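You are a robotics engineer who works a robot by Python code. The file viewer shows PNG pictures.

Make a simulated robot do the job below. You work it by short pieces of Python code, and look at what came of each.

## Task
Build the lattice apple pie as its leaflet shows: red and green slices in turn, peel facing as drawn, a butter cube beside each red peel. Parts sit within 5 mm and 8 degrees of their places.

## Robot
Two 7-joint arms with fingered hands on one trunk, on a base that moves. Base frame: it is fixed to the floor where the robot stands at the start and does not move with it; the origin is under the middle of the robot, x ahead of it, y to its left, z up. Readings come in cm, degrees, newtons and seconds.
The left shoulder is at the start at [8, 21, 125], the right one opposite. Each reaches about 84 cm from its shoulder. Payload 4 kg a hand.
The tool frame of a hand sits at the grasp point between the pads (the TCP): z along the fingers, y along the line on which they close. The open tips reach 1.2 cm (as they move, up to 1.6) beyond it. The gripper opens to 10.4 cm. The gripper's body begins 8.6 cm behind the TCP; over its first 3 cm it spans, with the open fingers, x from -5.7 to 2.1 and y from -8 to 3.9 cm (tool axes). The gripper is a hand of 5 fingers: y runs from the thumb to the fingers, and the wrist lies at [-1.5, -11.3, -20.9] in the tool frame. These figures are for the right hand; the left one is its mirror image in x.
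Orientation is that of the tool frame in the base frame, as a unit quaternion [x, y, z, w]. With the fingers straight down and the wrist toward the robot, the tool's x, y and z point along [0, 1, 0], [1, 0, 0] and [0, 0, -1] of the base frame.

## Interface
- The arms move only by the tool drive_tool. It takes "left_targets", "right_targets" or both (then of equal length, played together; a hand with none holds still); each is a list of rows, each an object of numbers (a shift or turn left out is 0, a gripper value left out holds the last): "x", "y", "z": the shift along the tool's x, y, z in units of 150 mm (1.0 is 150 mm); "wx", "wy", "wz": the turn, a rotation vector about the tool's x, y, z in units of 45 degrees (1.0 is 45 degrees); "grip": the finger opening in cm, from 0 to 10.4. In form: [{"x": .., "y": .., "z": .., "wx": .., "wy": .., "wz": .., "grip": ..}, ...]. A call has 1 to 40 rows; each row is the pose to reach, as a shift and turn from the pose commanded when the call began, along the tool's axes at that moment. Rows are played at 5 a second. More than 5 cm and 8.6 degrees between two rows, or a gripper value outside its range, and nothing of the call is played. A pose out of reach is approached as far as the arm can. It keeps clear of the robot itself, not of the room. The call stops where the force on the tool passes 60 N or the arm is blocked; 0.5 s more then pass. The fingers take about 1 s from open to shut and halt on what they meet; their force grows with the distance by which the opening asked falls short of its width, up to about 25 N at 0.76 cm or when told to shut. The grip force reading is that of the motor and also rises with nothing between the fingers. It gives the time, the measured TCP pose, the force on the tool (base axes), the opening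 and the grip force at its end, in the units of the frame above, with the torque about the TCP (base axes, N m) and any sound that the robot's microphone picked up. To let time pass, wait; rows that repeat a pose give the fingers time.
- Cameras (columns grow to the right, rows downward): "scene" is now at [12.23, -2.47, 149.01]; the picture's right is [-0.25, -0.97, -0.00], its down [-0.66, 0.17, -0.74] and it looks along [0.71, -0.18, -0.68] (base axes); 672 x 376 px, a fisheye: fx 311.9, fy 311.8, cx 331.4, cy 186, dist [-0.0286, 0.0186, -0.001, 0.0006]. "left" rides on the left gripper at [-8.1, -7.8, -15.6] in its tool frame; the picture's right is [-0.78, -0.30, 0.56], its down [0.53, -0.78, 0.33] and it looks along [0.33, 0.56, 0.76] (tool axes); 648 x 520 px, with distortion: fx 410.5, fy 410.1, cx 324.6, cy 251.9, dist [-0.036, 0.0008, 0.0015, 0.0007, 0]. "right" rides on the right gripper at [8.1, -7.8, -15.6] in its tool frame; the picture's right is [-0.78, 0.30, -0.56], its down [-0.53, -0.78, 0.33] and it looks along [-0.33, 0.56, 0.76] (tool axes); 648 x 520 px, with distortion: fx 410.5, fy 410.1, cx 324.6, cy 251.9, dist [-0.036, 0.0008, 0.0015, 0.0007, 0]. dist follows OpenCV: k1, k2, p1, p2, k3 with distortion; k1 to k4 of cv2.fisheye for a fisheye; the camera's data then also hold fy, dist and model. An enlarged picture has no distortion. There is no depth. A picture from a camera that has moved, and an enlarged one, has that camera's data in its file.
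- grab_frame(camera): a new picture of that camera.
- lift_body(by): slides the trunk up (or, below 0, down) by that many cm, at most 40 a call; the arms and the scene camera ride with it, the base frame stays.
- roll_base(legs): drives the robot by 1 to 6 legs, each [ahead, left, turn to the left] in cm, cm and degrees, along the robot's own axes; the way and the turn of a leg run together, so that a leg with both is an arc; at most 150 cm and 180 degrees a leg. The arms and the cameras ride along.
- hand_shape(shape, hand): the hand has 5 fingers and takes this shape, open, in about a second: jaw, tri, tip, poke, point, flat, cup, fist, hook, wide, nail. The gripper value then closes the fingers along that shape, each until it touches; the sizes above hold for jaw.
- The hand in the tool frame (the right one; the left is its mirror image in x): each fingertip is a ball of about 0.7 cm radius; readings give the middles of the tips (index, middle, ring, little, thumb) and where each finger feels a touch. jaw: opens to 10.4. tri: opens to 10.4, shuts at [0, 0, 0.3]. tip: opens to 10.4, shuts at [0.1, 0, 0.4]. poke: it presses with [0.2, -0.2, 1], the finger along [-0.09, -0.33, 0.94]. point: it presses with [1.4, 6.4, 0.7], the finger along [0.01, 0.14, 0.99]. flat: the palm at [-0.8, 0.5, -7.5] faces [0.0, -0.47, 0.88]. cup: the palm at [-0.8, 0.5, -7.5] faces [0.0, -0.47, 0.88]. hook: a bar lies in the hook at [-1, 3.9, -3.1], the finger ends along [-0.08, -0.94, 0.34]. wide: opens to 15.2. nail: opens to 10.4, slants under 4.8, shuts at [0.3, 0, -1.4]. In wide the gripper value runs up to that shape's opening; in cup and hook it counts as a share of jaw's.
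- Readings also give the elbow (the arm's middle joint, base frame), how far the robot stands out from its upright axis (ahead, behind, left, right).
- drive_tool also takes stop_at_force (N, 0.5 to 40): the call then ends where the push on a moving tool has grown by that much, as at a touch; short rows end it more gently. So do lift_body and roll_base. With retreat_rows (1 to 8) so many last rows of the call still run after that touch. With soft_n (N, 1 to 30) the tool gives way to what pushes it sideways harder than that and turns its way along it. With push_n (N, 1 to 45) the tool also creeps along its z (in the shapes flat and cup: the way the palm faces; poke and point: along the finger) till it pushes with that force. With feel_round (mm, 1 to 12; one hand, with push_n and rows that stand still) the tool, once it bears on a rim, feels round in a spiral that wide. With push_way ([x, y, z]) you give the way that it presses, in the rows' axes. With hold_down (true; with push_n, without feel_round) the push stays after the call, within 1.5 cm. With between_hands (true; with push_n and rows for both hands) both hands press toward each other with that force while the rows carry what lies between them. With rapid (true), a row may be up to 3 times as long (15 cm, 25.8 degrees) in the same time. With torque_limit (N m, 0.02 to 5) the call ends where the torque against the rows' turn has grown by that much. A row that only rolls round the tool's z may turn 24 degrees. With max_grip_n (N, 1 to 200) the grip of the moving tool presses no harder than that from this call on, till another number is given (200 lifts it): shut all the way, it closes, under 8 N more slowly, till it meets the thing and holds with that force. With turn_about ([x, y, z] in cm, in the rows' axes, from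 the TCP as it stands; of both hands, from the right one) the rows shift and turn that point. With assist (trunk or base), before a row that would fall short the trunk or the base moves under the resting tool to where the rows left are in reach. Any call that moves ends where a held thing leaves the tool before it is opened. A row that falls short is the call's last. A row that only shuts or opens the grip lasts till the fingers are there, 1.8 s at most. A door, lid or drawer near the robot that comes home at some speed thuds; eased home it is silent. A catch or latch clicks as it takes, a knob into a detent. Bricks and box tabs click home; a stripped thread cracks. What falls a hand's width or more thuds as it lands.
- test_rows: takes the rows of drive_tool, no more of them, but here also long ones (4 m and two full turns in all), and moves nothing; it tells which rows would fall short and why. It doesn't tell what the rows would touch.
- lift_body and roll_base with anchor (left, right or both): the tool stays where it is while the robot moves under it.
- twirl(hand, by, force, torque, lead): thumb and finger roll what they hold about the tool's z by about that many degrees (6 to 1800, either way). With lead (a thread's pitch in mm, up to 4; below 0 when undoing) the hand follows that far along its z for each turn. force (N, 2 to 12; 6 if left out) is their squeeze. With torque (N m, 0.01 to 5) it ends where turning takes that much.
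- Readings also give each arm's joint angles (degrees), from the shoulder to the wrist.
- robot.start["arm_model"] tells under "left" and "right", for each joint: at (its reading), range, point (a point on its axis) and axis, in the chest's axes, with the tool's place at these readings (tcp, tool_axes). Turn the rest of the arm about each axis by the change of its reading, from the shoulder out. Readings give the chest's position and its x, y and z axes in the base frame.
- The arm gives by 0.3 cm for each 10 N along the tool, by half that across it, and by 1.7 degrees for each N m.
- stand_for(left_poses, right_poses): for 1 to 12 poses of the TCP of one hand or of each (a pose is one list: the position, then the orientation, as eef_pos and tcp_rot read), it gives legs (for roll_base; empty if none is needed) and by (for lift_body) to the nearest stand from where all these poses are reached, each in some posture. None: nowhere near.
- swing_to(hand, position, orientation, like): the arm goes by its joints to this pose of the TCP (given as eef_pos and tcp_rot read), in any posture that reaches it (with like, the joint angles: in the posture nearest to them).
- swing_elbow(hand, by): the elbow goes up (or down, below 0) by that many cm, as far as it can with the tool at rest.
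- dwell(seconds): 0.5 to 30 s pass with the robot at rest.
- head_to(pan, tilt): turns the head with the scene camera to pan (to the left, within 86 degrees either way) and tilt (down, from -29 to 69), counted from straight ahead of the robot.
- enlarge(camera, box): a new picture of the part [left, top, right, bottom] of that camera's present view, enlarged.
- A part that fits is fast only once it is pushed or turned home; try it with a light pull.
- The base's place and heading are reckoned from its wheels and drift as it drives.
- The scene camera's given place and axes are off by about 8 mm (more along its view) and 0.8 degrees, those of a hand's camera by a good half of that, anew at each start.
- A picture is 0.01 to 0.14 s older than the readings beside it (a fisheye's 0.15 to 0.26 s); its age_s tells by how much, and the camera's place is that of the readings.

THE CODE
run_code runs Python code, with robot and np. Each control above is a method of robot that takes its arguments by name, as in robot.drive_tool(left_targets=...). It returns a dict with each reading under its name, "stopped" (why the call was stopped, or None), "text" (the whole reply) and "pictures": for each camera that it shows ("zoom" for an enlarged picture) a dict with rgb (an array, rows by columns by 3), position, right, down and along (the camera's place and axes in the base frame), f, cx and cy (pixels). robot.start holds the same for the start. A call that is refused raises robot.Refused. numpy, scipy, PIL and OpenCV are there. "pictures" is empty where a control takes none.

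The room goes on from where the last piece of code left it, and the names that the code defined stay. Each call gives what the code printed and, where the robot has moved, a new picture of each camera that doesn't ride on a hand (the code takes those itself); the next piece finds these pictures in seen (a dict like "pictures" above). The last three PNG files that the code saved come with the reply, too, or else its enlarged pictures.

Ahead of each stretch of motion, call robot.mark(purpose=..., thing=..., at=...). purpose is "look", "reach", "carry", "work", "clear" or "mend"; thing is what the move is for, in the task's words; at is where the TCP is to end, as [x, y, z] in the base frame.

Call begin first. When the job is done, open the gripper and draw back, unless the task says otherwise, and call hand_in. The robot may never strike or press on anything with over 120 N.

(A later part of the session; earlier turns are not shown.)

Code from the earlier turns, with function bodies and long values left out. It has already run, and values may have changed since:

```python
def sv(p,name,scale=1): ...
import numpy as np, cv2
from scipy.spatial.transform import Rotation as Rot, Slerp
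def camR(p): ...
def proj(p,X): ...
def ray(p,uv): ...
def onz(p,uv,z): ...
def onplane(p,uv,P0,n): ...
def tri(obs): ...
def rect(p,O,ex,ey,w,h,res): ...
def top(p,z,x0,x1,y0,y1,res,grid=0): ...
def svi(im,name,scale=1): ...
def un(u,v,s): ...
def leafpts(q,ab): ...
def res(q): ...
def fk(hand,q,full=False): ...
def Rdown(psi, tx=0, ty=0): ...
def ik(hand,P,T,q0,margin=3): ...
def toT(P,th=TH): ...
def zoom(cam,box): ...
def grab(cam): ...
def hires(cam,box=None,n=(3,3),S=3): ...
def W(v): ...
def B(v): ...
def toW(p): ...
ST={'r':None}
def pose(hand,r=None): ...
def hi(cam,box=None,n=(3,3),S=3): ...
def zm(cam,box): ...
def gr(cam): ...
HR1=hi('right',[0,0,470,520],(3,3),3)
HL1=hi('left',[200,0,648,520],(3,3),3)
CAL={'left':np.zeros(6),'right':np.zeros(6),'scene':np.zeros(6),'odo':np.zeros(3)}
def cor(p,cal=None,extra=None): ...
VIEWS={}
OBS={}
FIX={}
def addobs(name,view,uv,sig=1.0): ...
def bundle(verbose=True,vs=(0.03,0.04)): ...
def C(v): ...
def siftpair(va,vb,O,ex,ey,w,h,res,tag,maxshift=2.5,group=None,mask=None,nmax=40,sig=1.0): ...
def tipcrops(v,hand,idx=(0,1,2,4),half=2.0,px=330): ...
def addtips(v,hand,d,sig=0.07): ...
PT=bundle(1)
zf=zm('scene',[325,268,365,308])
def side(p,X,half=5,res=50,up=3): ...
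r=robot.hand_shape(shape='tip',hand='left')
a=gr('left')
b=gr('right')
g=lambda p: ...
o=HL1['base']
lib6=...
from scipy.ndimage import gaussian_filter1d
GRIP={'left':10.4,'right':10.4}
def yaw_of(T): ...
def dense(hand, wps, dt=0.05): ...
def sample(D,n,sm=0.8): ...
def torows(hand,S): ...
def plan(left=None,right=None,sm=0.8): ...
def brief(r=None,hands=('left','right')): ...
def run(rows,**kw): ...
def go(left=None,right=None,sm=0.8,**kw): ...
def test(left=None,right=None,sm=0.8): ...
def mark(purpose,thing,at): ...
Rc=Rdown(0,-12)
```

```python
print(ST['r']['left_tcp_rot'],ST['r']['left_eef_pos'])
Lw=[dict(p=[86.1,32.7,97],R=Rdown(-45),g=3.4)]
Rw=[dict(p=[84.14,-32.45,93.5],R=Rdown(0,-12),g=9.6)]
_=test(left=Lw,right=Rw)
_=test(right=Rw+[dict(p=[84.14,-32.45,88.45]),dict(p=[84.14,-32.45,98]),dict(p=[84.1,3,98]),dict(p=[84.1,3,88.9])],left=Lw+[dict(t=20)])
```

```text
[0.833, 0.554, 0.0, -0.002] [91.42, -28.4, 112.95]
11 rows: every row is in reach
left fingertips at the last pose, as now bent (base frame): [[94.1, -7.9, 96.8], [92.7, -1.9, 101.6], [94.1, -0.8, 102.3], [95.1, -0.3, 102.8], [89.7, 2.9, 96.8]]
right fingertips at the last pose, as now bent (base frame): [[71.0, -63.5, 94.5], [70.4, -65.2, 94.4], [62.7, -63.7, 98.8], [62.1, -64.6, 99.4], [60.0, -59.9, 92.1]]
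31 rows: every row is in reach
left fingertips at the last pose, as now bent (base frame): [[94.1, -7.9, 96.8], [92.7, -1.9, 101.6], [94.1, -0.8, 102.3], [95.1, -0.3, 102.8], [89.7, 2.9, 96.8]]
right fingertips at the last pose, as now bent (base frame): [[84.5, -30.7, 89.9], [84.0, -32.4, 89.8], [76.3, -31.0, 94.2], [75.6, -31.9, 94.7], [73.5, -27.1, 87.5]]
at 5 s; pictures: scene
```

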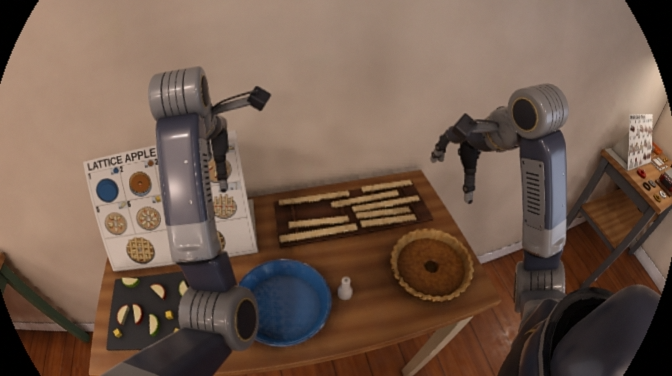

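```python
lib7=r'''
def dense(hand,wps):
    P,T=CMD[hand]; g=GRIP[hand]; ts=[0]; Ps=[P]; Ts=[T]; gs=[g]
    for w in wps:
        p=np.asarray(w.get('p',Ps[-1]),float)+np.asarray(w.get('d',[0,0,0])); R=w.get('R',Ts[-1]); g=w.get('g',gs[-1])
        ang=np.degrees(Rot.from_matrix(R@Ts[-1].T).magnitude())
        d=max(np.linalg.norm(p-Ps[-1])/w.get('v',3.6),ang/w.get('w',7.5),abs(g-gs[-1])/2.0,w.get('t',0.05))
        ts.append(ts[-1]+d); Ps.append(p); Ts.append(R); gs.append(g)
    return np.array(ts),np.array(Ps),Ts,np.array(gs)
def torows(hand,S):
    P0,T0=CMD[hand]; rows=[]
    for P,T,g in S:
        d=T0.T@(P-P0)/15; w=np.degrees(Rot.from_matrix(T0.T@T).as_rotvec())/45
        row=dict(x=d[0],y=d[1],z=d[2],wx=w[0],wy=w[1],wz=w[2])
        if g is not None and (abs(g-GRIP[hand])>1e-6 or any('grip' in r_ for r_ in rows)): row['grip']=float(np.clip(g,0,10.4))
        rows.append({k:round(float(v),5) for k,v in row.items()})
    return rows
LOG=[]
def run(rows,**kw):
    r=robot.drive_tool(**rows,**kw); ST['r']=r; hs=[h for h in ('left','right') if h+'_targets' in rows]
    brief(r,hs)
    for h in hs:
        rw=rows[h+'_targets']; gs=[x['grip'] for x in rw if 'grip' in x]
        if gs: GRIP[h]=gs[-1]
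        l=rw[-1]; P0,T0=CMD[h]
        P=P0+T0@np.array([l.get(k,0) for k in 'xyz'])*15; T=T0@Rot.from_rotvec(np.radians(45*np.array([l.get(k,0) for k in ('wx','wy','wz')]))).as_matrix()
        Pm,Tm=pose(h); e=Pm-P; er=np.degrees(Rot.from_matrix(Tm@T.T).as_rotvec())
        print('   meas-cmd',e,er); LOG.append((h,P,T,Pm,Tm,r['stopped']))
        if r['stopped'] or np.linalg.norm(e)>0.6 or 'push_n' in kw or np.linalg.norm(er)>2: print('   cmd reset'); P=Pm; T=T if np.linalg.norm(er)<1 else Tm
        CMD[h]=(P,T)
    return r
'''
open('lib7.py','w').write(lib7); exec(lib7)
CMD={}
for h,v in (('left','L1'),('right','R1')):
    P1,T1=pose(h,VIEWS[v]['r']); P2,T2=pose(h); CMD[h]=((P1+P2)/2,T2)
mark('reach','pie crust',[84.14,-32.45,88.45])
r=go(left=Lw,right=Rw)
a=gr('left'); b=gr('right'); svi(np.hstack([a['rgb'],b['rgb']]),'a.png')
```

```text
t 8.4 stopped: None []
left [85.68 33.1  96.95] yaw -44.8 z-axis [ 0.2 -0.3] F [-0.01 -0.76  0.1 ] open 3.48 grip 0.0 q [9.1, 39.2, 28.9, 87.7, 20.5, -113.3, -68.2] elbow [ 61.  25. 101.]
   tips [[0.02, 2.4, 0.43], [0.89, -0.44, -4.65], [-0.02, -2.51, 0.28]] {}
right [ 84.03 -32.44  93.66] yaw -0.2 z-axis [11.9  0.1] F [ 0.4 -0.7 -0.3] open 9.3 grip 0.1 q [72.3, 16.7, -48.8, 108.0, 28.6, -71.3, -16.6] elbow [ 44. -27.  96.]
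   tips [[0.93, 5.55, 0.36], [-0.95, 5.62, 0.44], [-0.06, -5.63, 0.15]] {}
   meas-cmd [-0.42  0.4  -0.05] [-0.29 -0.19  0.23]
   meas-cmd [-0.11  0.01  0.16] [ 0.17  0.03 -0.2 ]
at 8 s; pictures: scene, a.png
```

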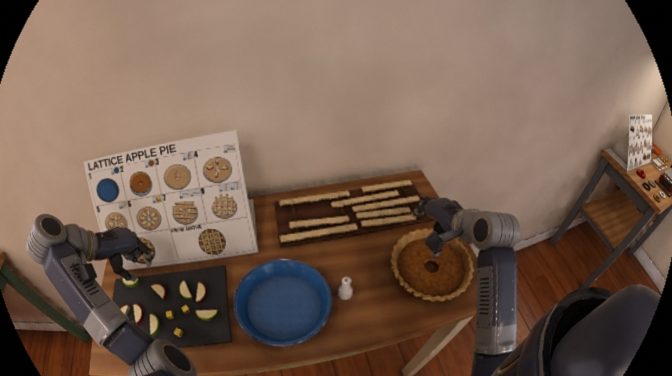

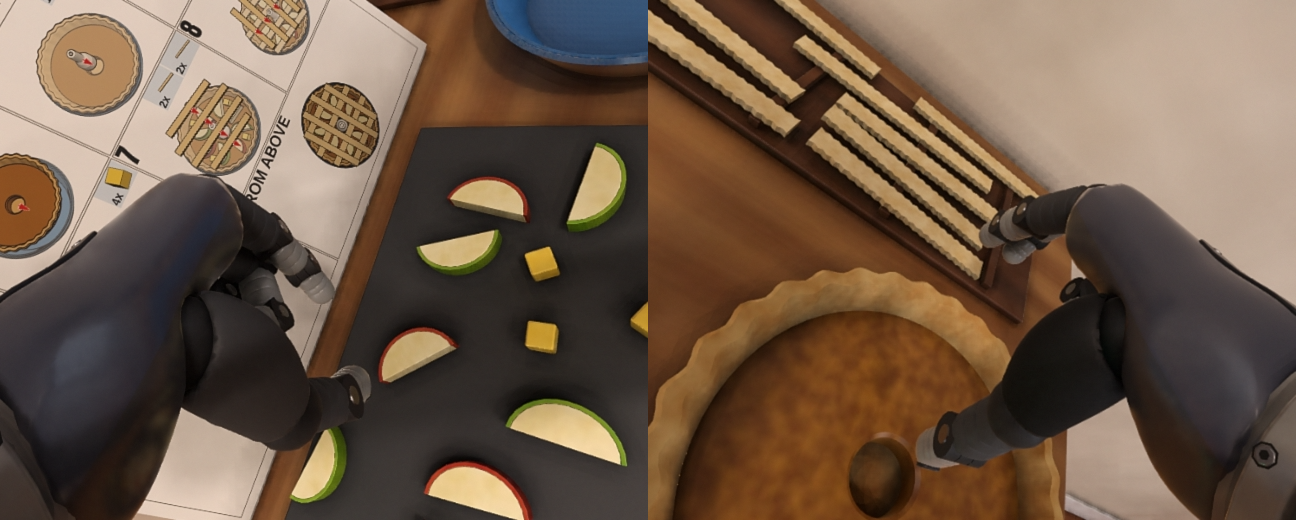

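```python
VIEWS['L2']=hi('left',[0,0,648,520],(3,3),3); VIEWS['R2']=hi('right',[0,0,450,520],(2,3),3); VIEWS['S2']=hi('scene',[85,125,345,355],(3,2),5); VIEWS['S2b']=hi('scene',[380,190,490,305],(1,1),5)
for v in ('L0','L1','L2','R0','R1','R2'):
    p=VIEWS[v]; P,T=pose(p['cam'],p['r']); print(v,T.T@(p['position']-P),np.round(camR(p)@T,4).ravel().tolist())
svi(VIEWS['S2']['rgb'],'a.png',0.7); svi(VIEWS['S2b']['rgb'],'b.png',1.3); svi(VIEWS['R2']['rgb'],'c.png',0.6)
print(ST['r']['text'])
```

```text
L0 [ -7.99  -7.83 -15.68] [-0.7761, -0.297, 0.5563, 0.5354, -0.7764, 0.3324, 0.3332, 0.5558, 0.7616]
L1 [ -8.13  -7.93 -15.74] [-0.776, -0.2961, 0.557, 0.535, -0.7766, 0.3326, 0.3341, 0.5561, 0.761]
L2 [ -8.28  -7.68 -15.65] [-0.7754, -0.2962, 0.5577, 0.5358, -0.776, 0.3329, 0.3341, 0.5569, 0.7604]
R0 [  8.11  -7.85 -15.62] [-0.7761, 0.2958, -0.5569, -0.5348, -0.7768, 0.3326, -0.3342, 0.556, 0.7611]
R1 [  8.18  -7.91 -15.82] [-0.7773, 0.295, -0.5557, -0.5334, -0.7775, 0.3333, -0.3337, 0.5554, 0.7617]
R2 [  8.17  -7.82 -15.64] [-0.7753, 0.2966, -0.5576, -0.5357, -0.7765, 0.3318, -0.3346, 0.556, 0.7609]
t: 8.4
left_eef_pos: [91.82, -2.21, 96.95]
left_tcp_rot: [0.98, 0.197, 0.0, 0.003]
left_force: [-0.3, -0.7, 0.1]
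left_ft_torque: [0.02, -0.01, -0.01]
left_opening: 3.48
left_gripper_force: 0.0
left_shape: tip
left_fingertips: [[0.02, 2.4, 0.43], [0.89, -0.44, -4.65], [2.53, -0.68, -5.52], [3.51, -0.79, -6.24], [-0.02, -2.51, 0.28]]
left_joint angles: [9.1, 39.2, 28.9, 87.7, 20.5, -113.3, -68.2]
left_elbow: [65.79, -0.22, 100.72]
right_eef_pos: [65.22, -62.13, 93.66]
right_tcp_rot: [0.828, 0.551, 0.059, 0.086]
right_force: [0.1, -0.8, -0.3]
right_ft_torque: [-0.05, 0.02, 0.0]
right_opening: 9.3
right_gripper_force: 0.1
right_shape: tri
right_fingertips: [[0.93, 5.55, 0.36], [-0.95, 5.62, 0.44], [-2.51, -0.7, -5.53], [-3.57, -0.87, -6.14], [-0.06, -5.63, 0.15]]
right_joint angles: [72.3, 16.7, -48.8, 108.0, 28.6, -71.3, -16.6]
right_elbow: [30.38, -41.34, 95.74]
left joints allow a turn about the tool's z of: [140.0, -250.0]
right joints allow a turn about the tool's z of: [100.0, -190.0]
trunk travel left (down, up): [-62.5, 21.5]
robot x, y, heading: [33.25, -11.14, -22.9]
stands out: [56.3, 27.0, 46.1, 40.5]
chest position: [33.62, -11.61, 124.95]
chest axes: [[0.9218, -0.3877, -0.0022], [0.3877, 0.9218, 0.0001], [0.002, -0.001, 1.0]]
head pan, tilt: [-14.6, 42.5]
at 8 s; pictures: a.png, b.png, c.png
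```

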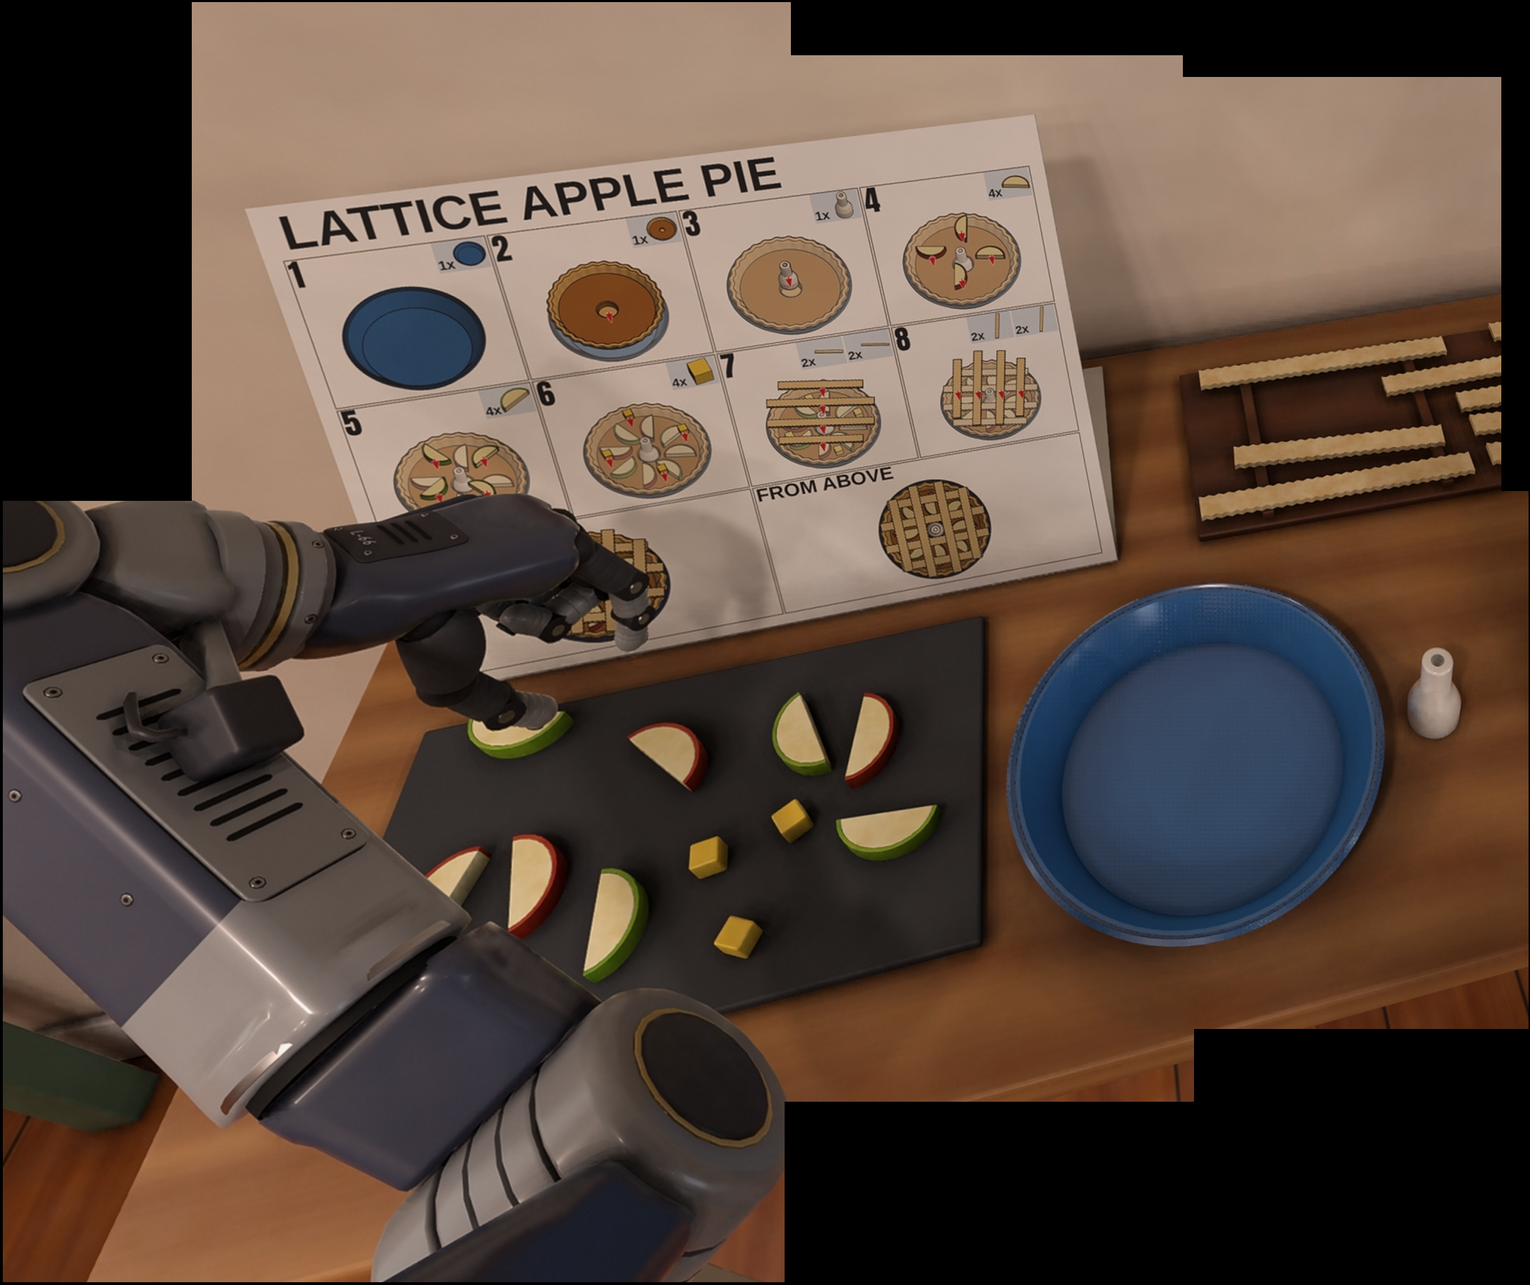

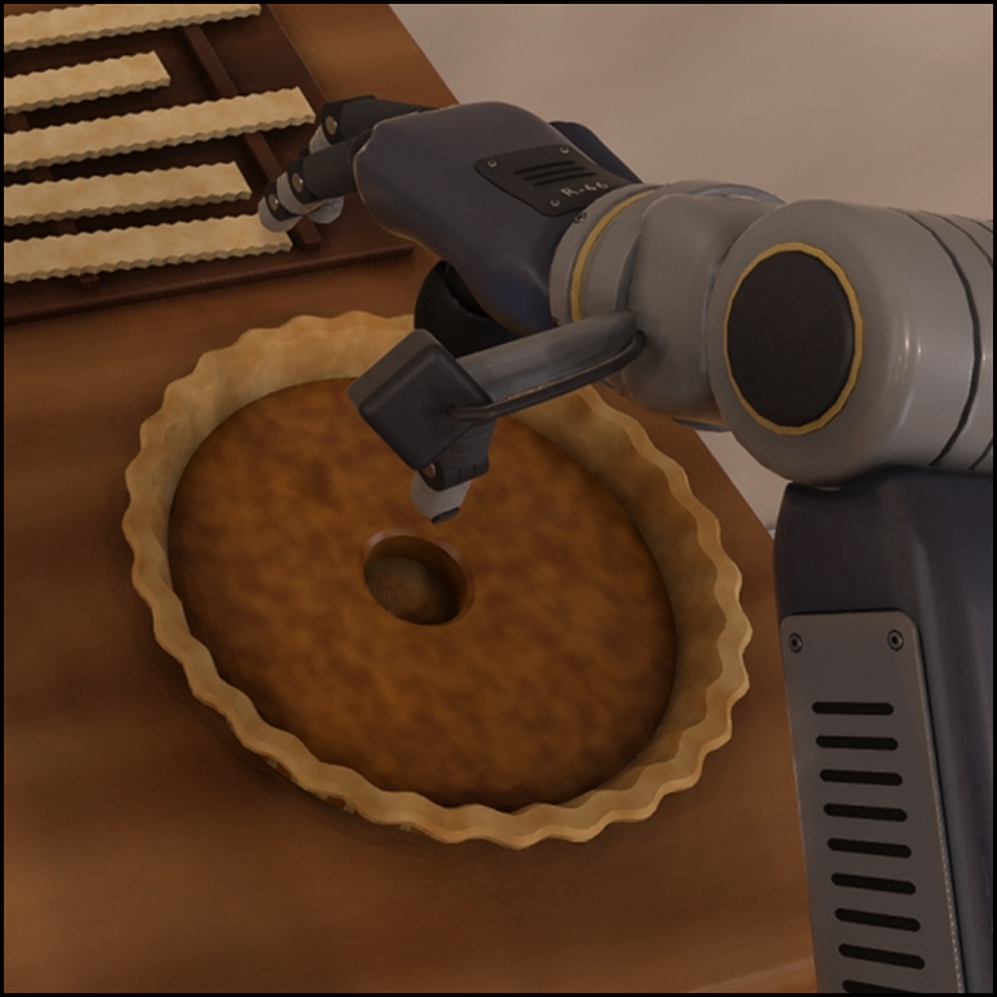

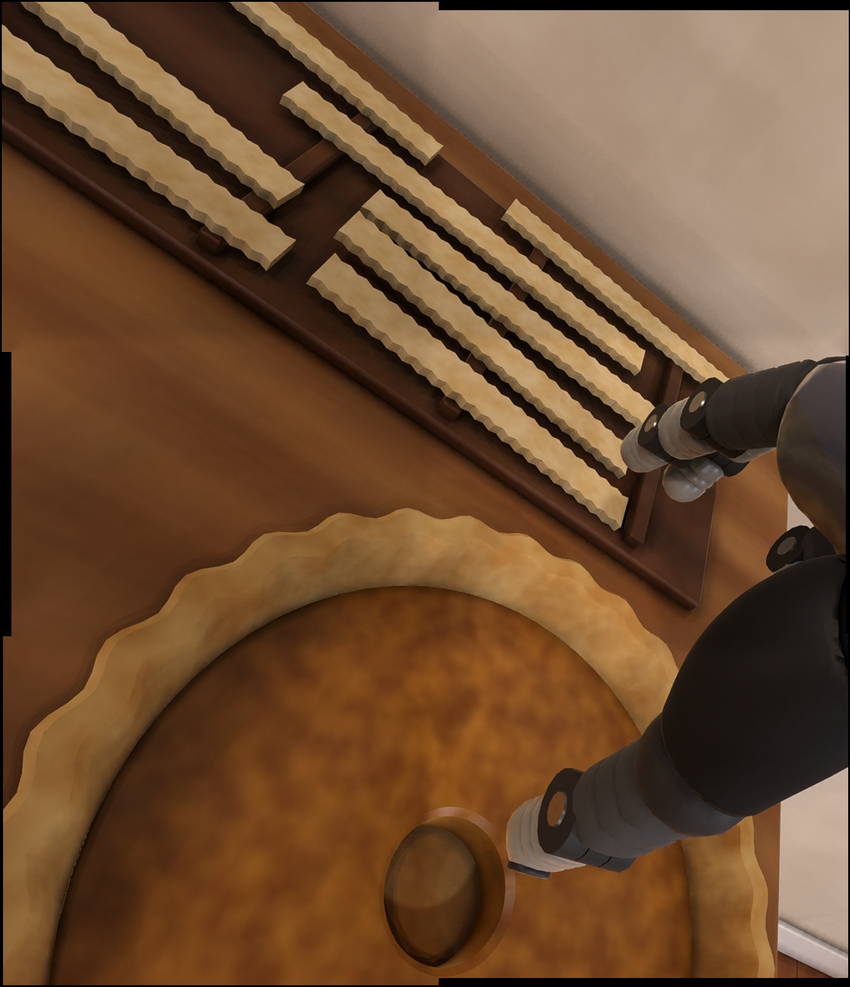

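```python
MP={'right':np.array([8.13,-7.83,-15.65]),'left':np.array([-8.13,-7.83,-15.65])}
Mr=np.array([[-0.776,0.2961,-0.5569],[-0.535,-0.7766,0.3326],[-0.334,0.556,0.7611]]); U,S_,Vt=np.linalg.svd(Mr); Mr=U@Vt
MR={'right':Mr,'left':np.diag([-1,1,1])@Mr@np.diag([-1,1,1])}
def avgpose(p):
    if p['cam']=='scene' or p.get('avg'): return p
    h=p['cam']; P,T=pose(h,p['r']); R=camR(p)+MR[h]@T.T; U,_,Vt=np.linalg.svd(R); R=U@Vt
    p.update(position=(p['position']+P+T@MP[h])/2,right=R[0],down=R[1],along=R[2],avg=True); return p
for v in VIEWS.values(): avgpose(v)
def handpose(v):
    # the tool pose that goes with the (refined) view
    p=VIEWS[v] if isinstance(v,str) else v; h=p['cam']
    q=cor(p,{**CAL,h:np.zeros(6)},p.get('extra')); T=(MR[h].T@camR(q)).T; return q['position']-T@MP[h],T
# leaflet plane
X=np.array([PT[n] for n in PT if n.startswith('leaf')]); c=X.mean(0); nrm=np.linalg.svd(X-c)[2][2]; nrm*=-np.sign(nrm[0]); print('leaflet',c,nrm,np.std((X-c)@nrm))
Lex=np.cross([0,0,1],nrm); Lex/=np.linalg.norm(Lex); Lex*=-np.sign(Lex[1]); Ley=np.cross(Lex,nrm); Ley*=-np.sign(Ley[2])
LOw=onplane(C('S0'),[55,126],c,nrm); print(LOw,Lex,Ley,onplane(C('S0'),[587,585],c,nrm))
for va,vb in (('L2','S2'),('L1','S2'),('L2','L1'),('L2','R0'),('S2','S1b'),('L0','S2')):
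    print(va,vb,siftpair(va,vb,LOw,Lex,Ley,42,30,30,'leaf',1.5,nmax=25))
fm=lambda X:(np.hypot(X[...,0]-78.3,X[...,1]+32.5)<7)&(np.hypot(X[...,0]-78.3,X[...,1]+32.5)>2.6)
for va,vb in (('R2','R1'),('R2','S2b'),('S1','S2b')): print(va,vb,siftpair(va,vb,[90,-23,87.7],[0,-1,0],[-1,0,0],22,22,20,'fill',1.0,group='fill0',mask=fm,nmax=25,sig=2))
PT=bundle(2,vs=(0.08,0.07))
svi(np.hstack([top(C('R2'),87.7,74,91,-41,-24,38,1),top(C('R1'),87.7,74,91,-41,-24,38,1)]),'a.png')
svi(np.hstack([top(C('R2'),89.5,74,91,-41,-24,38,1),top(C('R1'),89.5,74,91,-41,-24,38,1)]),'b.png')
print(handpose('R2')[0],handpose('L2')[0])
```

```text
leaflet [98.55 26.04 94.09] [-0.87  0.01  0.49] 0.19647056001745974
[109.39  48.68 112.62] [-0.02 -1.    0.  ] [-0.49  0.01 -0.87] [93.86  6.71 86.32]
L2 S2 (414, 25, array([-0.44, -0.06]))
L1 S2 (392, 25, array([-0.12,  0.03]))
L2 L1 (247, 25, array([-0.33, -0.1 ]))
L2 R0 (151, 25, array([-0.4 , -0.08]))
S2 S1b (585, 25, array([ 0.09, -0.04]))
L0 S2 (95, 25, array([-0.17,  0.09]))
R2 R1 (19, 19, array([-0.15, -0.03]))
R2 S2b (31, 25, array([-0.18,  0.07]))
S1 S2b (80, 25, array([0.01, 0.06]))
left [-0.41 -0.09  0.28 -0.21 -0.46 -0.01] sd [0.09 0.09 0.1  0.12 0.15 0.1 ]
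right [-0.3  -0.21 -0.73 -0.11  0.12  0.24] sd [0.08 0.09 0.11 0.15 0.12 0.1 ]
scene [-0.45  0.33 -0.25  0.11  0.28  0.48] sd [0.19 0.15 0.11 0.12 0.15 0.09]
odo [ 0.16 -0.71 -0.6 ] cost 16127.3 n 638 heights {'fill0': (np.float64(87.85), np.float64(0.14)), 'striptop': (np.float64(87.82), np.float64(0.13))}
L0 125 rms px 0.09 [-0.02 -0.02 -0.05 -0.03  0.01  0.02]
L1 129 rms px 0.08 [ 0.06 -0.01  0.02  0.01 -0.03 -0.02]
L2 75 rms px 0.07 [-0.06  0.02  0.04  0.02  0.01  0.  ]
R0 104 rms px 0.08 [ 0.01  0.02 -0.04  0.01 -0.01  0.01]
R1 74 rms px 0.28 [ 0.05  0.02 -0.02 -0.   -0.01  0.01]
R2 44 rms px 0.20 [-0.08 -0.05  0.02 -0.01  0.02 -0.01]
S0 100 rms px 0.11 [-0.02 -0.    0.04  0.01  0.    0.01]
S1 81 rms px 0.33 [ 0.   -0.03 -0.02  0.05  0.    0.  ]
S1b 75 rms px 0.09 [ 0.01  0.   -0.05  0.    0.02  0.03]
S2 100 rms px 0.13 [ 0.03  0.    0.01  0.   -0.02 -0.03]
S2b 50 rms px 0.41 [-0.03  0.06  0.01 -0.05 -0.   -0.01]
[ 84.08 -32.34  93.62] [85.75 33.03 96.94]
at 8 s; pictures: a.png, b.png
```

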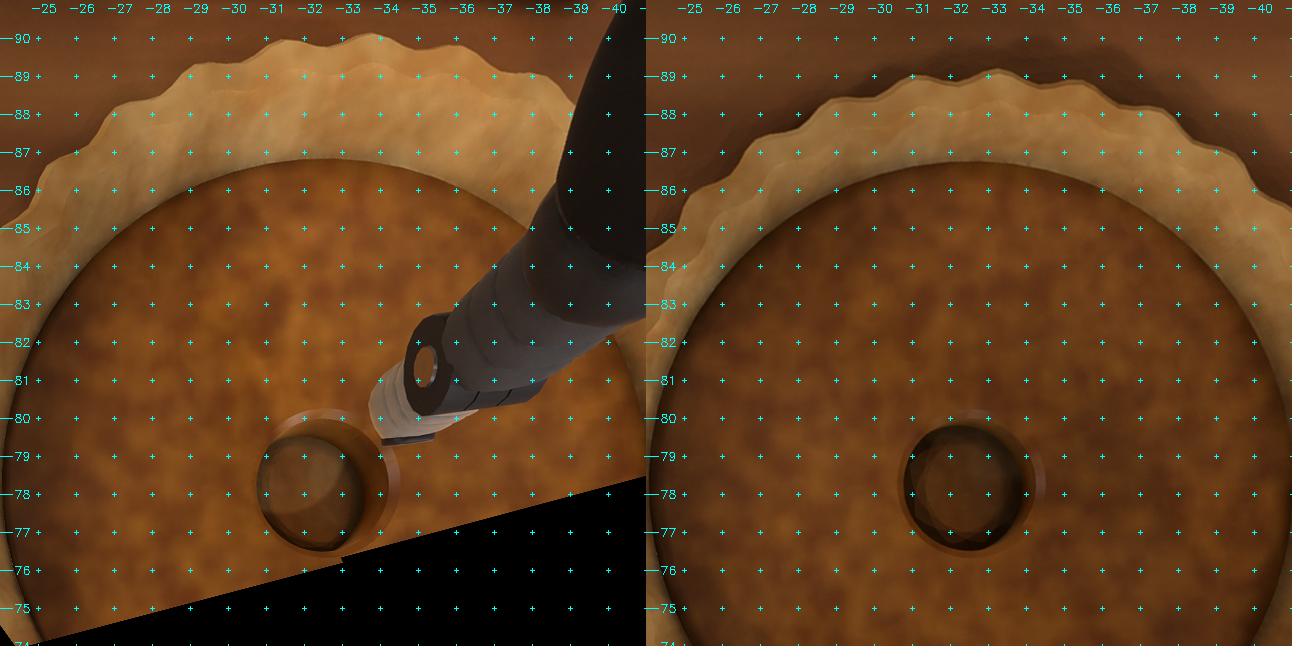

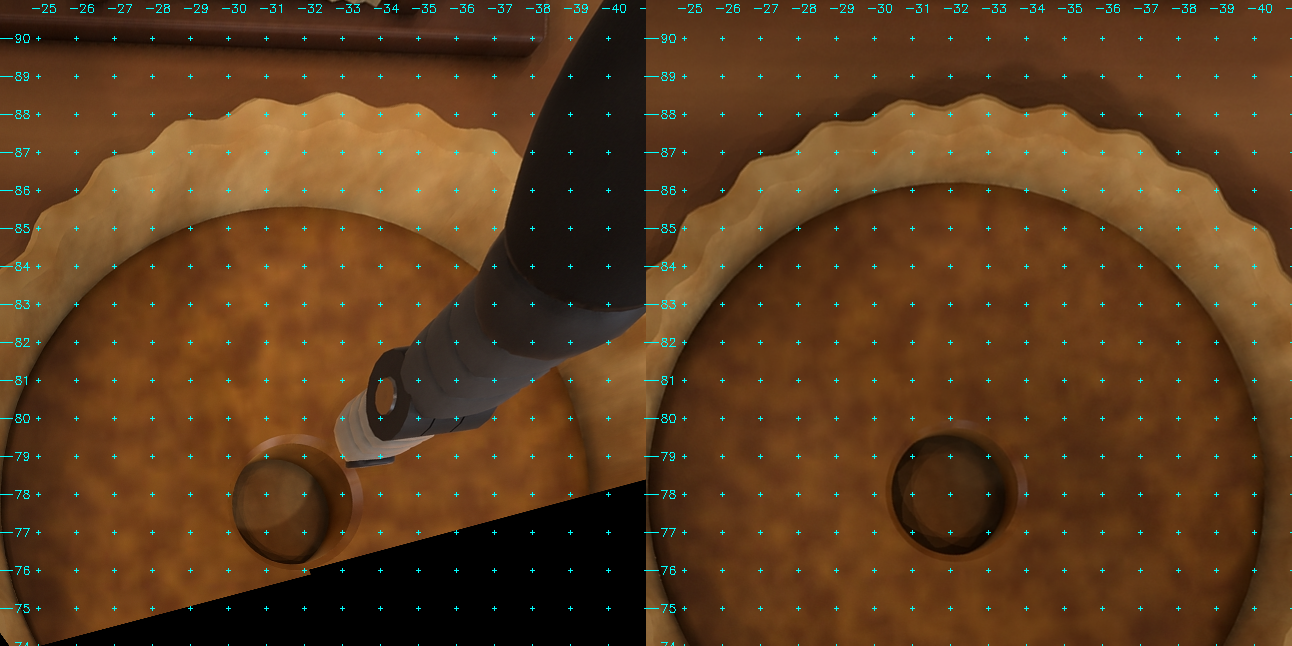

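```python
src=open('lib5.py').read()
src=src.replace("X0=np.array([tri([(cv_[v],o[0]) for v,o in OBS[n].items()])[0] for n in names])","X0=np.array([INIT[n] if n in INIT else tri([(cv_[v],o[0]) for v,o in OBS[n].items()])[0] for n in names])")
src=src.replace("        if group: GROUP[n]=group\n","        INIT[n]=np.asarray(O)+a[j][0]/res*np.asarray(ex)+a[j][1]/res*np.asarray(ey)\n        if group: GROUP[n]=group\n")
src=src.replace("    return dict(zip(names,X))","    INIT.update(zip(names,X)); return dict(zip(names,X))").replace("vs=(0.03,0.04)","vs=(0.08,0.07)")
src=src[src.index('def bundle'):]; open('lib5b.py','w').write(src); exec(src)
INIT={}
for n in list(OBS):
    v,o=next(iter(OBS[n].items()))
    if n.startswith('leaf'): INIT[n]=onplane(C(v),o[0],c,nrm)
    else: INIT[n]=onz(C(v),o[0],87.8)
    if n.startswith('leaf') and all(VIEWS[v]['cam']=='scene' and not VIEWS[v].get('old') for v in OBS[n]): FIX[n]=(np.array([INIT[n][0],np.nan,np.nan]),0.5)
PT=bundle(1); Ph,Th=handpose('R2'); print(Ph)
mark('reach','pie crust',[84.15,-32.55,88.55])
tgt=np.array([84.15,-32.55,88.6])
r=go(right=[dict(d=tgt-Ph,v=1.2)],stop_at_force=4)
b=gr('right'); s_=zm('scene',[395,200,480,305]); svi(b['rgb'],'a.png',1.4); svi(s_['rgb'],'b.png',1.2)
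```

```text
left [-0.41 -0.09  0.28 -0.2  -0.47 -0.01] sd [0.09 0.09 0.1  0.12 0.15 0.1 ]
right [-0.3  -0.21 -0.72 -0.1   0.12  0.24] sd [0.08 0.09 0.11 0.15 0.12 0.1 ]
scene [-0.45  0.3  -0.25  0.13  0.28  0.5 ] sd [0.19 0.15 0.11 0.12 0.15 0.09]
odo [ 0.15 -0.7  -0.6 ] cost 97.3 n 663 heights {'fill0': (np.float64(87.85), np.float64(0.14)), 'striptop': (np.float64(87.81), np.float64(0.13))}
[ 84.08 -32.35  93.62]
t 10.9 stopped: None []
right [ 84.07 -32.51  88.63] yaw -0.2 z-axis [11.9  0.2] F [ 0.31 -0.74 -0.4 ] open 9.3 grip 0.0 q [74.0, 10.4, -48.7, 102.3, 27.8, -63.7, -24.6] elbow [ 43. -23.  96.]
   tips [[0.93, 5.55, 0.36], [-0.95, 5.62, 0.44], [-0.06, -5.63, 0.15]] {}
   meas-cmd [-0.14  0.14  0.15] [ 0.26 -0.03 -0.19]
at 11 s; pictures: scene, a.png, b.png
```

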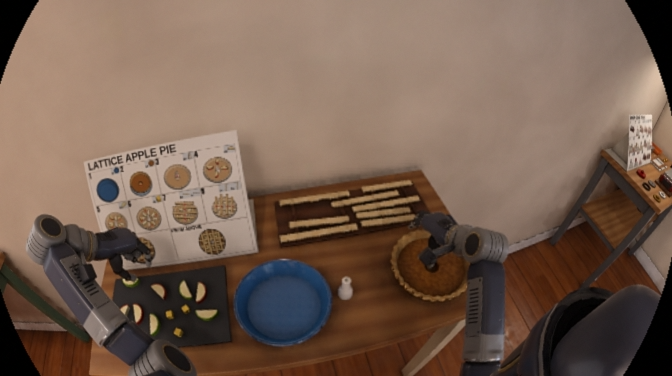

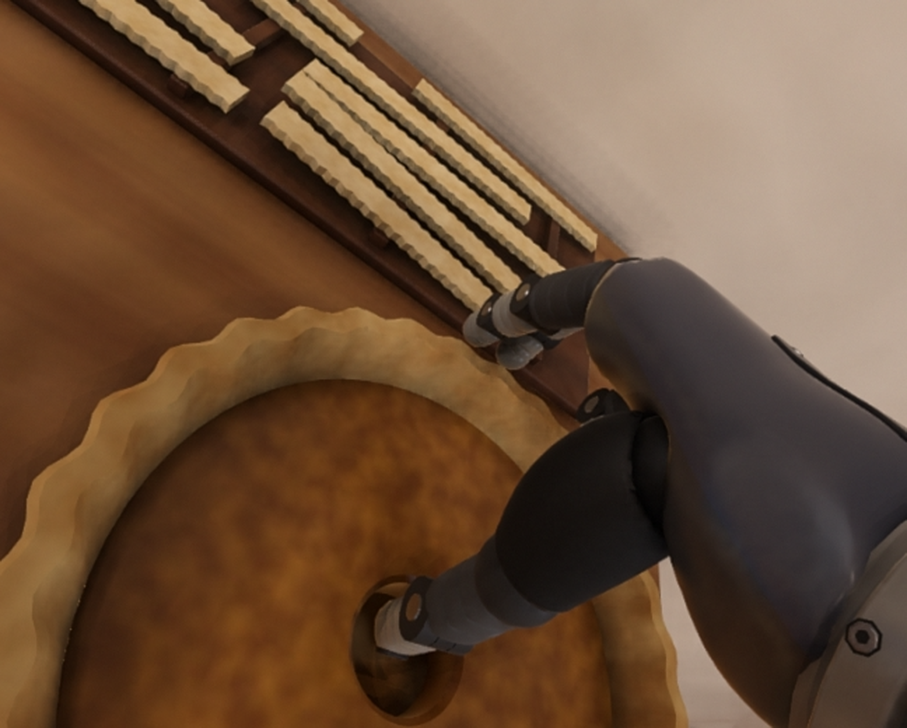

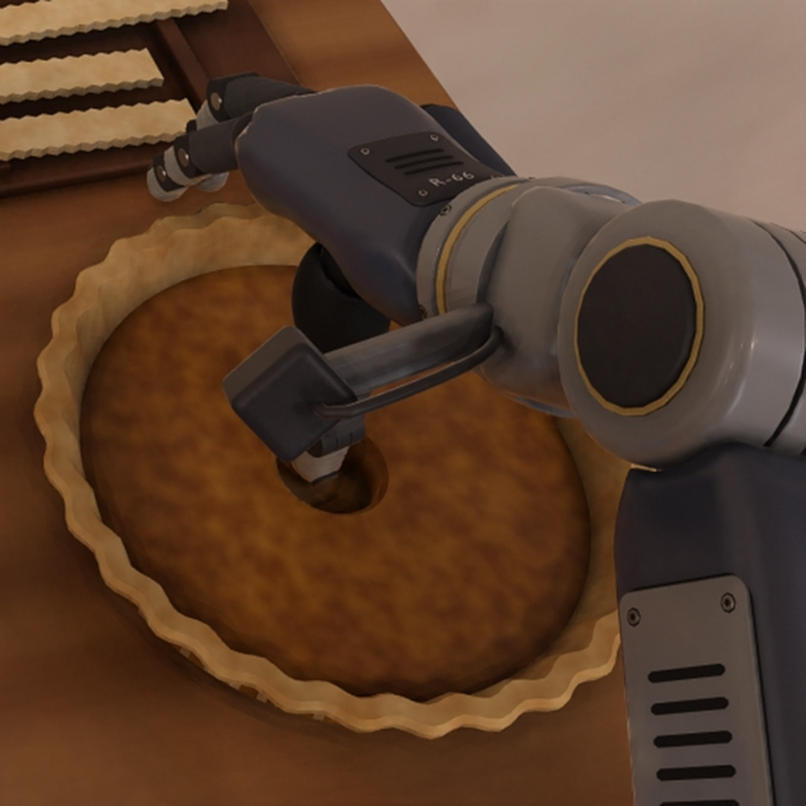

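```python
mark('reach','pie crust',[84.15,-32.55,88.55])
r=run({'right_targets':[dict(grip=7.0)]},max_grip_n=16)
print([l for l in r['text'].split('\n') if 'touch' in l or 'feel' in l])
b=gr('right'); svi(b['rgb'],'a.png',1.4)
```

```text
t 12.0 stopped: None []
right [ 84.05 -32.49  88.65] yaw -0.1 z-axis [11.6  0.1] F [0.22 0.52 1.3 ] open 8.52 grip 15.8 q [73.8, 10.7, -48.7, 102.2, 27.6, -64.0, -24.2] elbow [ 43. -23.  95.]
   tips [[0.9, 4.7, 0.52], [-0.96, 4.61, 0.43], [0.04, -4.75, 0.41]] {'right_touch': [[0.81, 4.46, -0.24], [-0.86, 4.12, 0.23], None, None, [0.02, -4.27, 0.49]]}
   meas-cmd [-0.16  0.16  0.17] [ 0.09  0.35 -0.11]
['right_touch: [[0.81, 4.46, -0.24], [-0.86, 4.12, 0.23], -, -, [0.02, -4.27, 0.49]]']
at 12 s; pictures: scene, a.png
```

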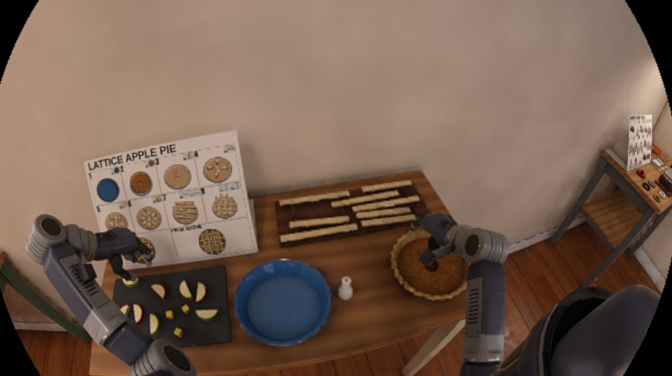

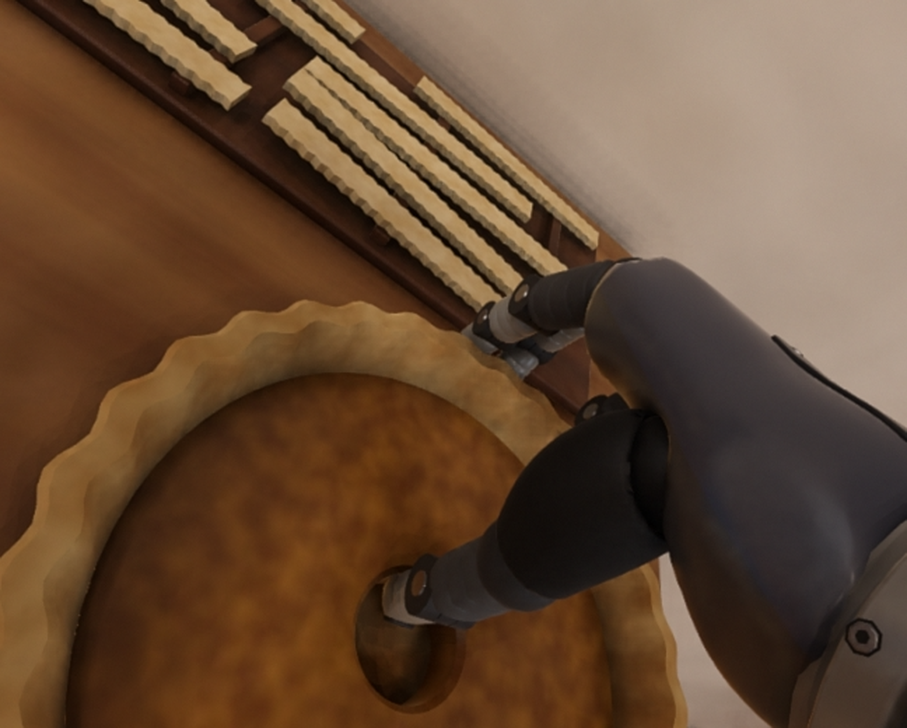

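```python
mark('carry','pie crust',[84.0,3.0,89.1])
r=go(right=[dict(d=[0,0,1.5],v=0.8),dict(d=[0,1.0,7.2],v=2.0)])
b=gr('right'); s_=zm('scene',[370,180,490,315]); svi(b['rgb'],'a.png',1.4); svi(s_['rgb'],'b.png',1.2); print(r['right_ft_torque'])
```

```text
t 13.7 stopped: stopped in row 7 (right hand): the held thing left the tool; the commanded pose is now the measured one []
right [ 84.03 -32.13  93.65] yaw -0.1 z-axis [11.9 -0. ] F [ 1.3 -0.   0.2] open 6.56 grip 0.1 q [72.1, 16.3, -49.2, 108.5, 27.9, -71.2, -16.1] elbow [ 44. -27.  96.]
   tips [[0.88, 4.19, 0.43], [-0.74, 4.15, 0.42], [-0.03, -4.16, 0.27]] {}
   meas-cmd [-0.18 -0.48 -3.53] [-0.    0.   -0.12]
   cmd reset
[0.03, 0.02, -0.01]
at 14 s; pictures: scene, a.png, b.png
```

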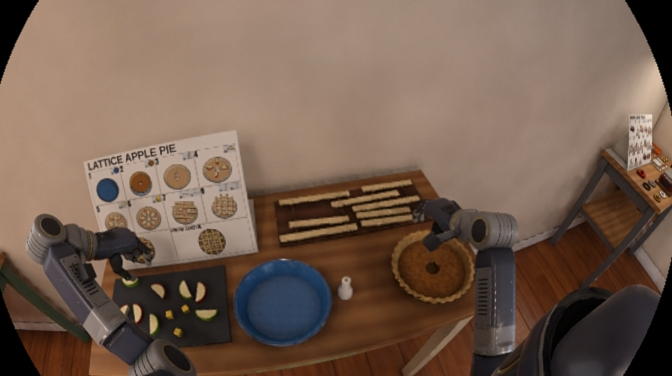

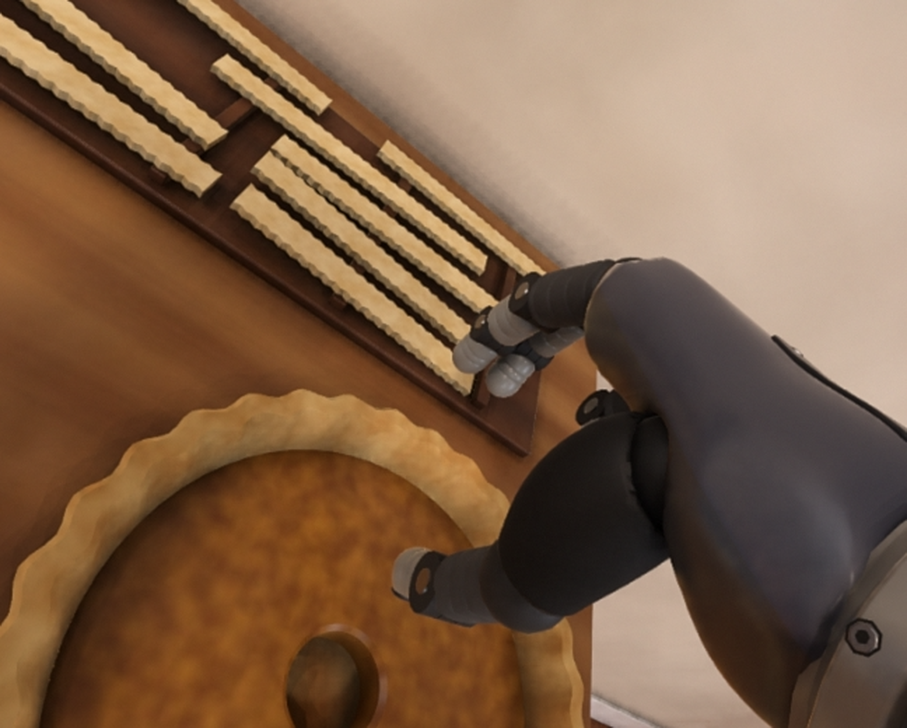

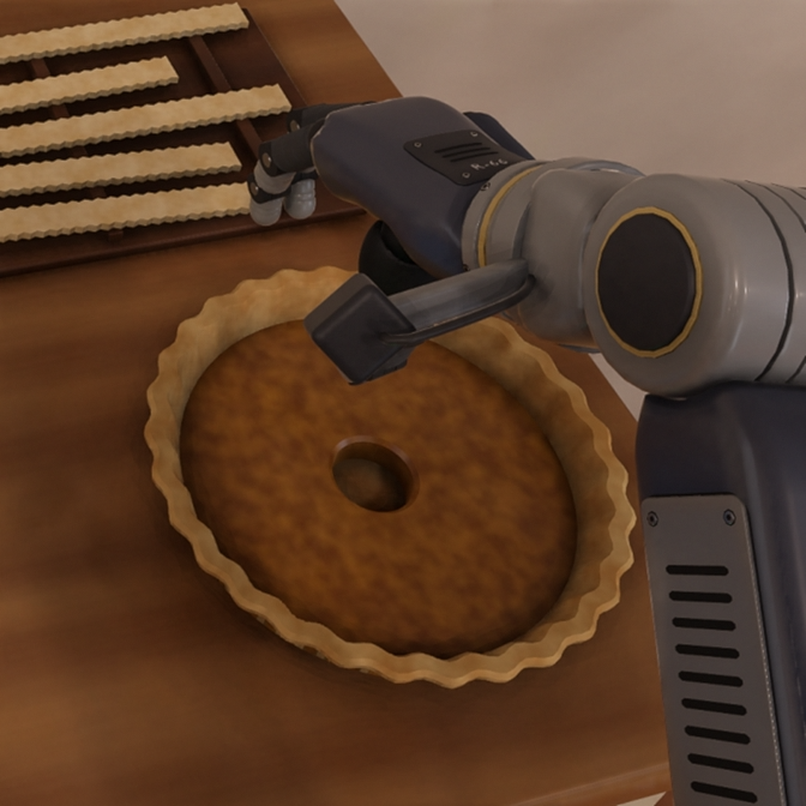

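```python
print(ST['r']['text'][:400])
VIEWS['R3']=avgpose(hi('right',[0,230,450,520],(2,2),3)); VIEWS['S3']=hi('scene',[380,215,490,315],(1,1),5)
svi(np.hstack([top(C('R3'),89.6,66,90,-45,-21,27,1),top(C('S3'),89.6,66,90,-45,-21,27,1)]),'a.png')
svi(np.hstack([top(C('R3'),87.85,74,82,-37,-29,60,1),top(C('S3'),87.85,74,82,-37,-29,60,1)]),'b.png')
cc=np.array([77.5,-32.9])
Lw=[dict(p=[80,-12,98.5],R=Rdown(-80),g=3.2),dict(p=[cc[0],cc[1]+9.4,94],R=Rdown(-90))]
Rw=[dict(p=[81,-37,95],R=Rdown(45),g=4.5),dict(p=[cc[0],cc[1]-9.4,94],R=Rdown(90),g=3.2)]
_=test(left=Lw,right=Rw)
ex=[dict(d=[0,0,-4.6],t=2),dict(d=[0,0,8.5],t=3),dict(d=[0.7,36,0],t=9),dict(d=[0,0,-8],t=2)]
_=test(left=[dict(Lw[0],t=10),dict(Lw[1],t=7)]+ex,right=[dict(Rw[0],t=10),dict(Rw[1],t=7)]+ex)
```

```text
t: 13.7
left_eef_pos: [91.87, -2.22, 96.96]
left_tcp_rot: [0.98, 0.197, 0.0, 0.003]
left_force: [0.2, -0.2, -0.5]
left_ft_torque: [-0.01, -0.01, 0.03]
left_opening: 3.5
left_gripper_force: 0.1
left_shape: tip
left_fingertips: [[0.02, 2.4, 0.43], [0.89, -0.44, -4.65], [2.53, -0.68, -5.52], [3.51, -0.79, -6.24], [-0.02, -2.51, 0.28]]
left_joint angles: [9.1, 39.3, 28.8, 87.6, 20.5, -113.4, -68.1]
le
19 rows: every row is in reach
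left fingertips at the last pose, as now bent (base frame): [[61.7, -53.4, 93.9], [63.6, -51.1, 99.0], [65.2, -51.4, 99.8], [66.2, -51.7, 100.5], [63.6, -48.8, 94.0]]
right fingertips at the last pose, as now bent (base frame): [[56.2, -64.4, 93.6], [57.8, -65.1, 93.6], [57.5, -70.2, 99.6], [58.4, -70.8, 100.2], [53.8, -72.5, 93.7]]
40 rows: every row is in reach
left fingertips at the last pose, as now bent (base frame): [[76.0, -20.3, 89.6], [77.9, -18.1, 94.7], [79.5, -18.4, 95.5], [80.6, -18.7, 96.2], [77.9, -15.8, 89.6]]
right fingertips at the last pose, as now bent (base frame): [[70.7, -31.5, 89.4], [72.3, -32.1, 89.4], [72.0, -37.3, 95.4], [72.9, -37.9, 96.0], [68.3, -39.6, 89.5]]
at 14 s; pictures: scene, a.png, b.png
```

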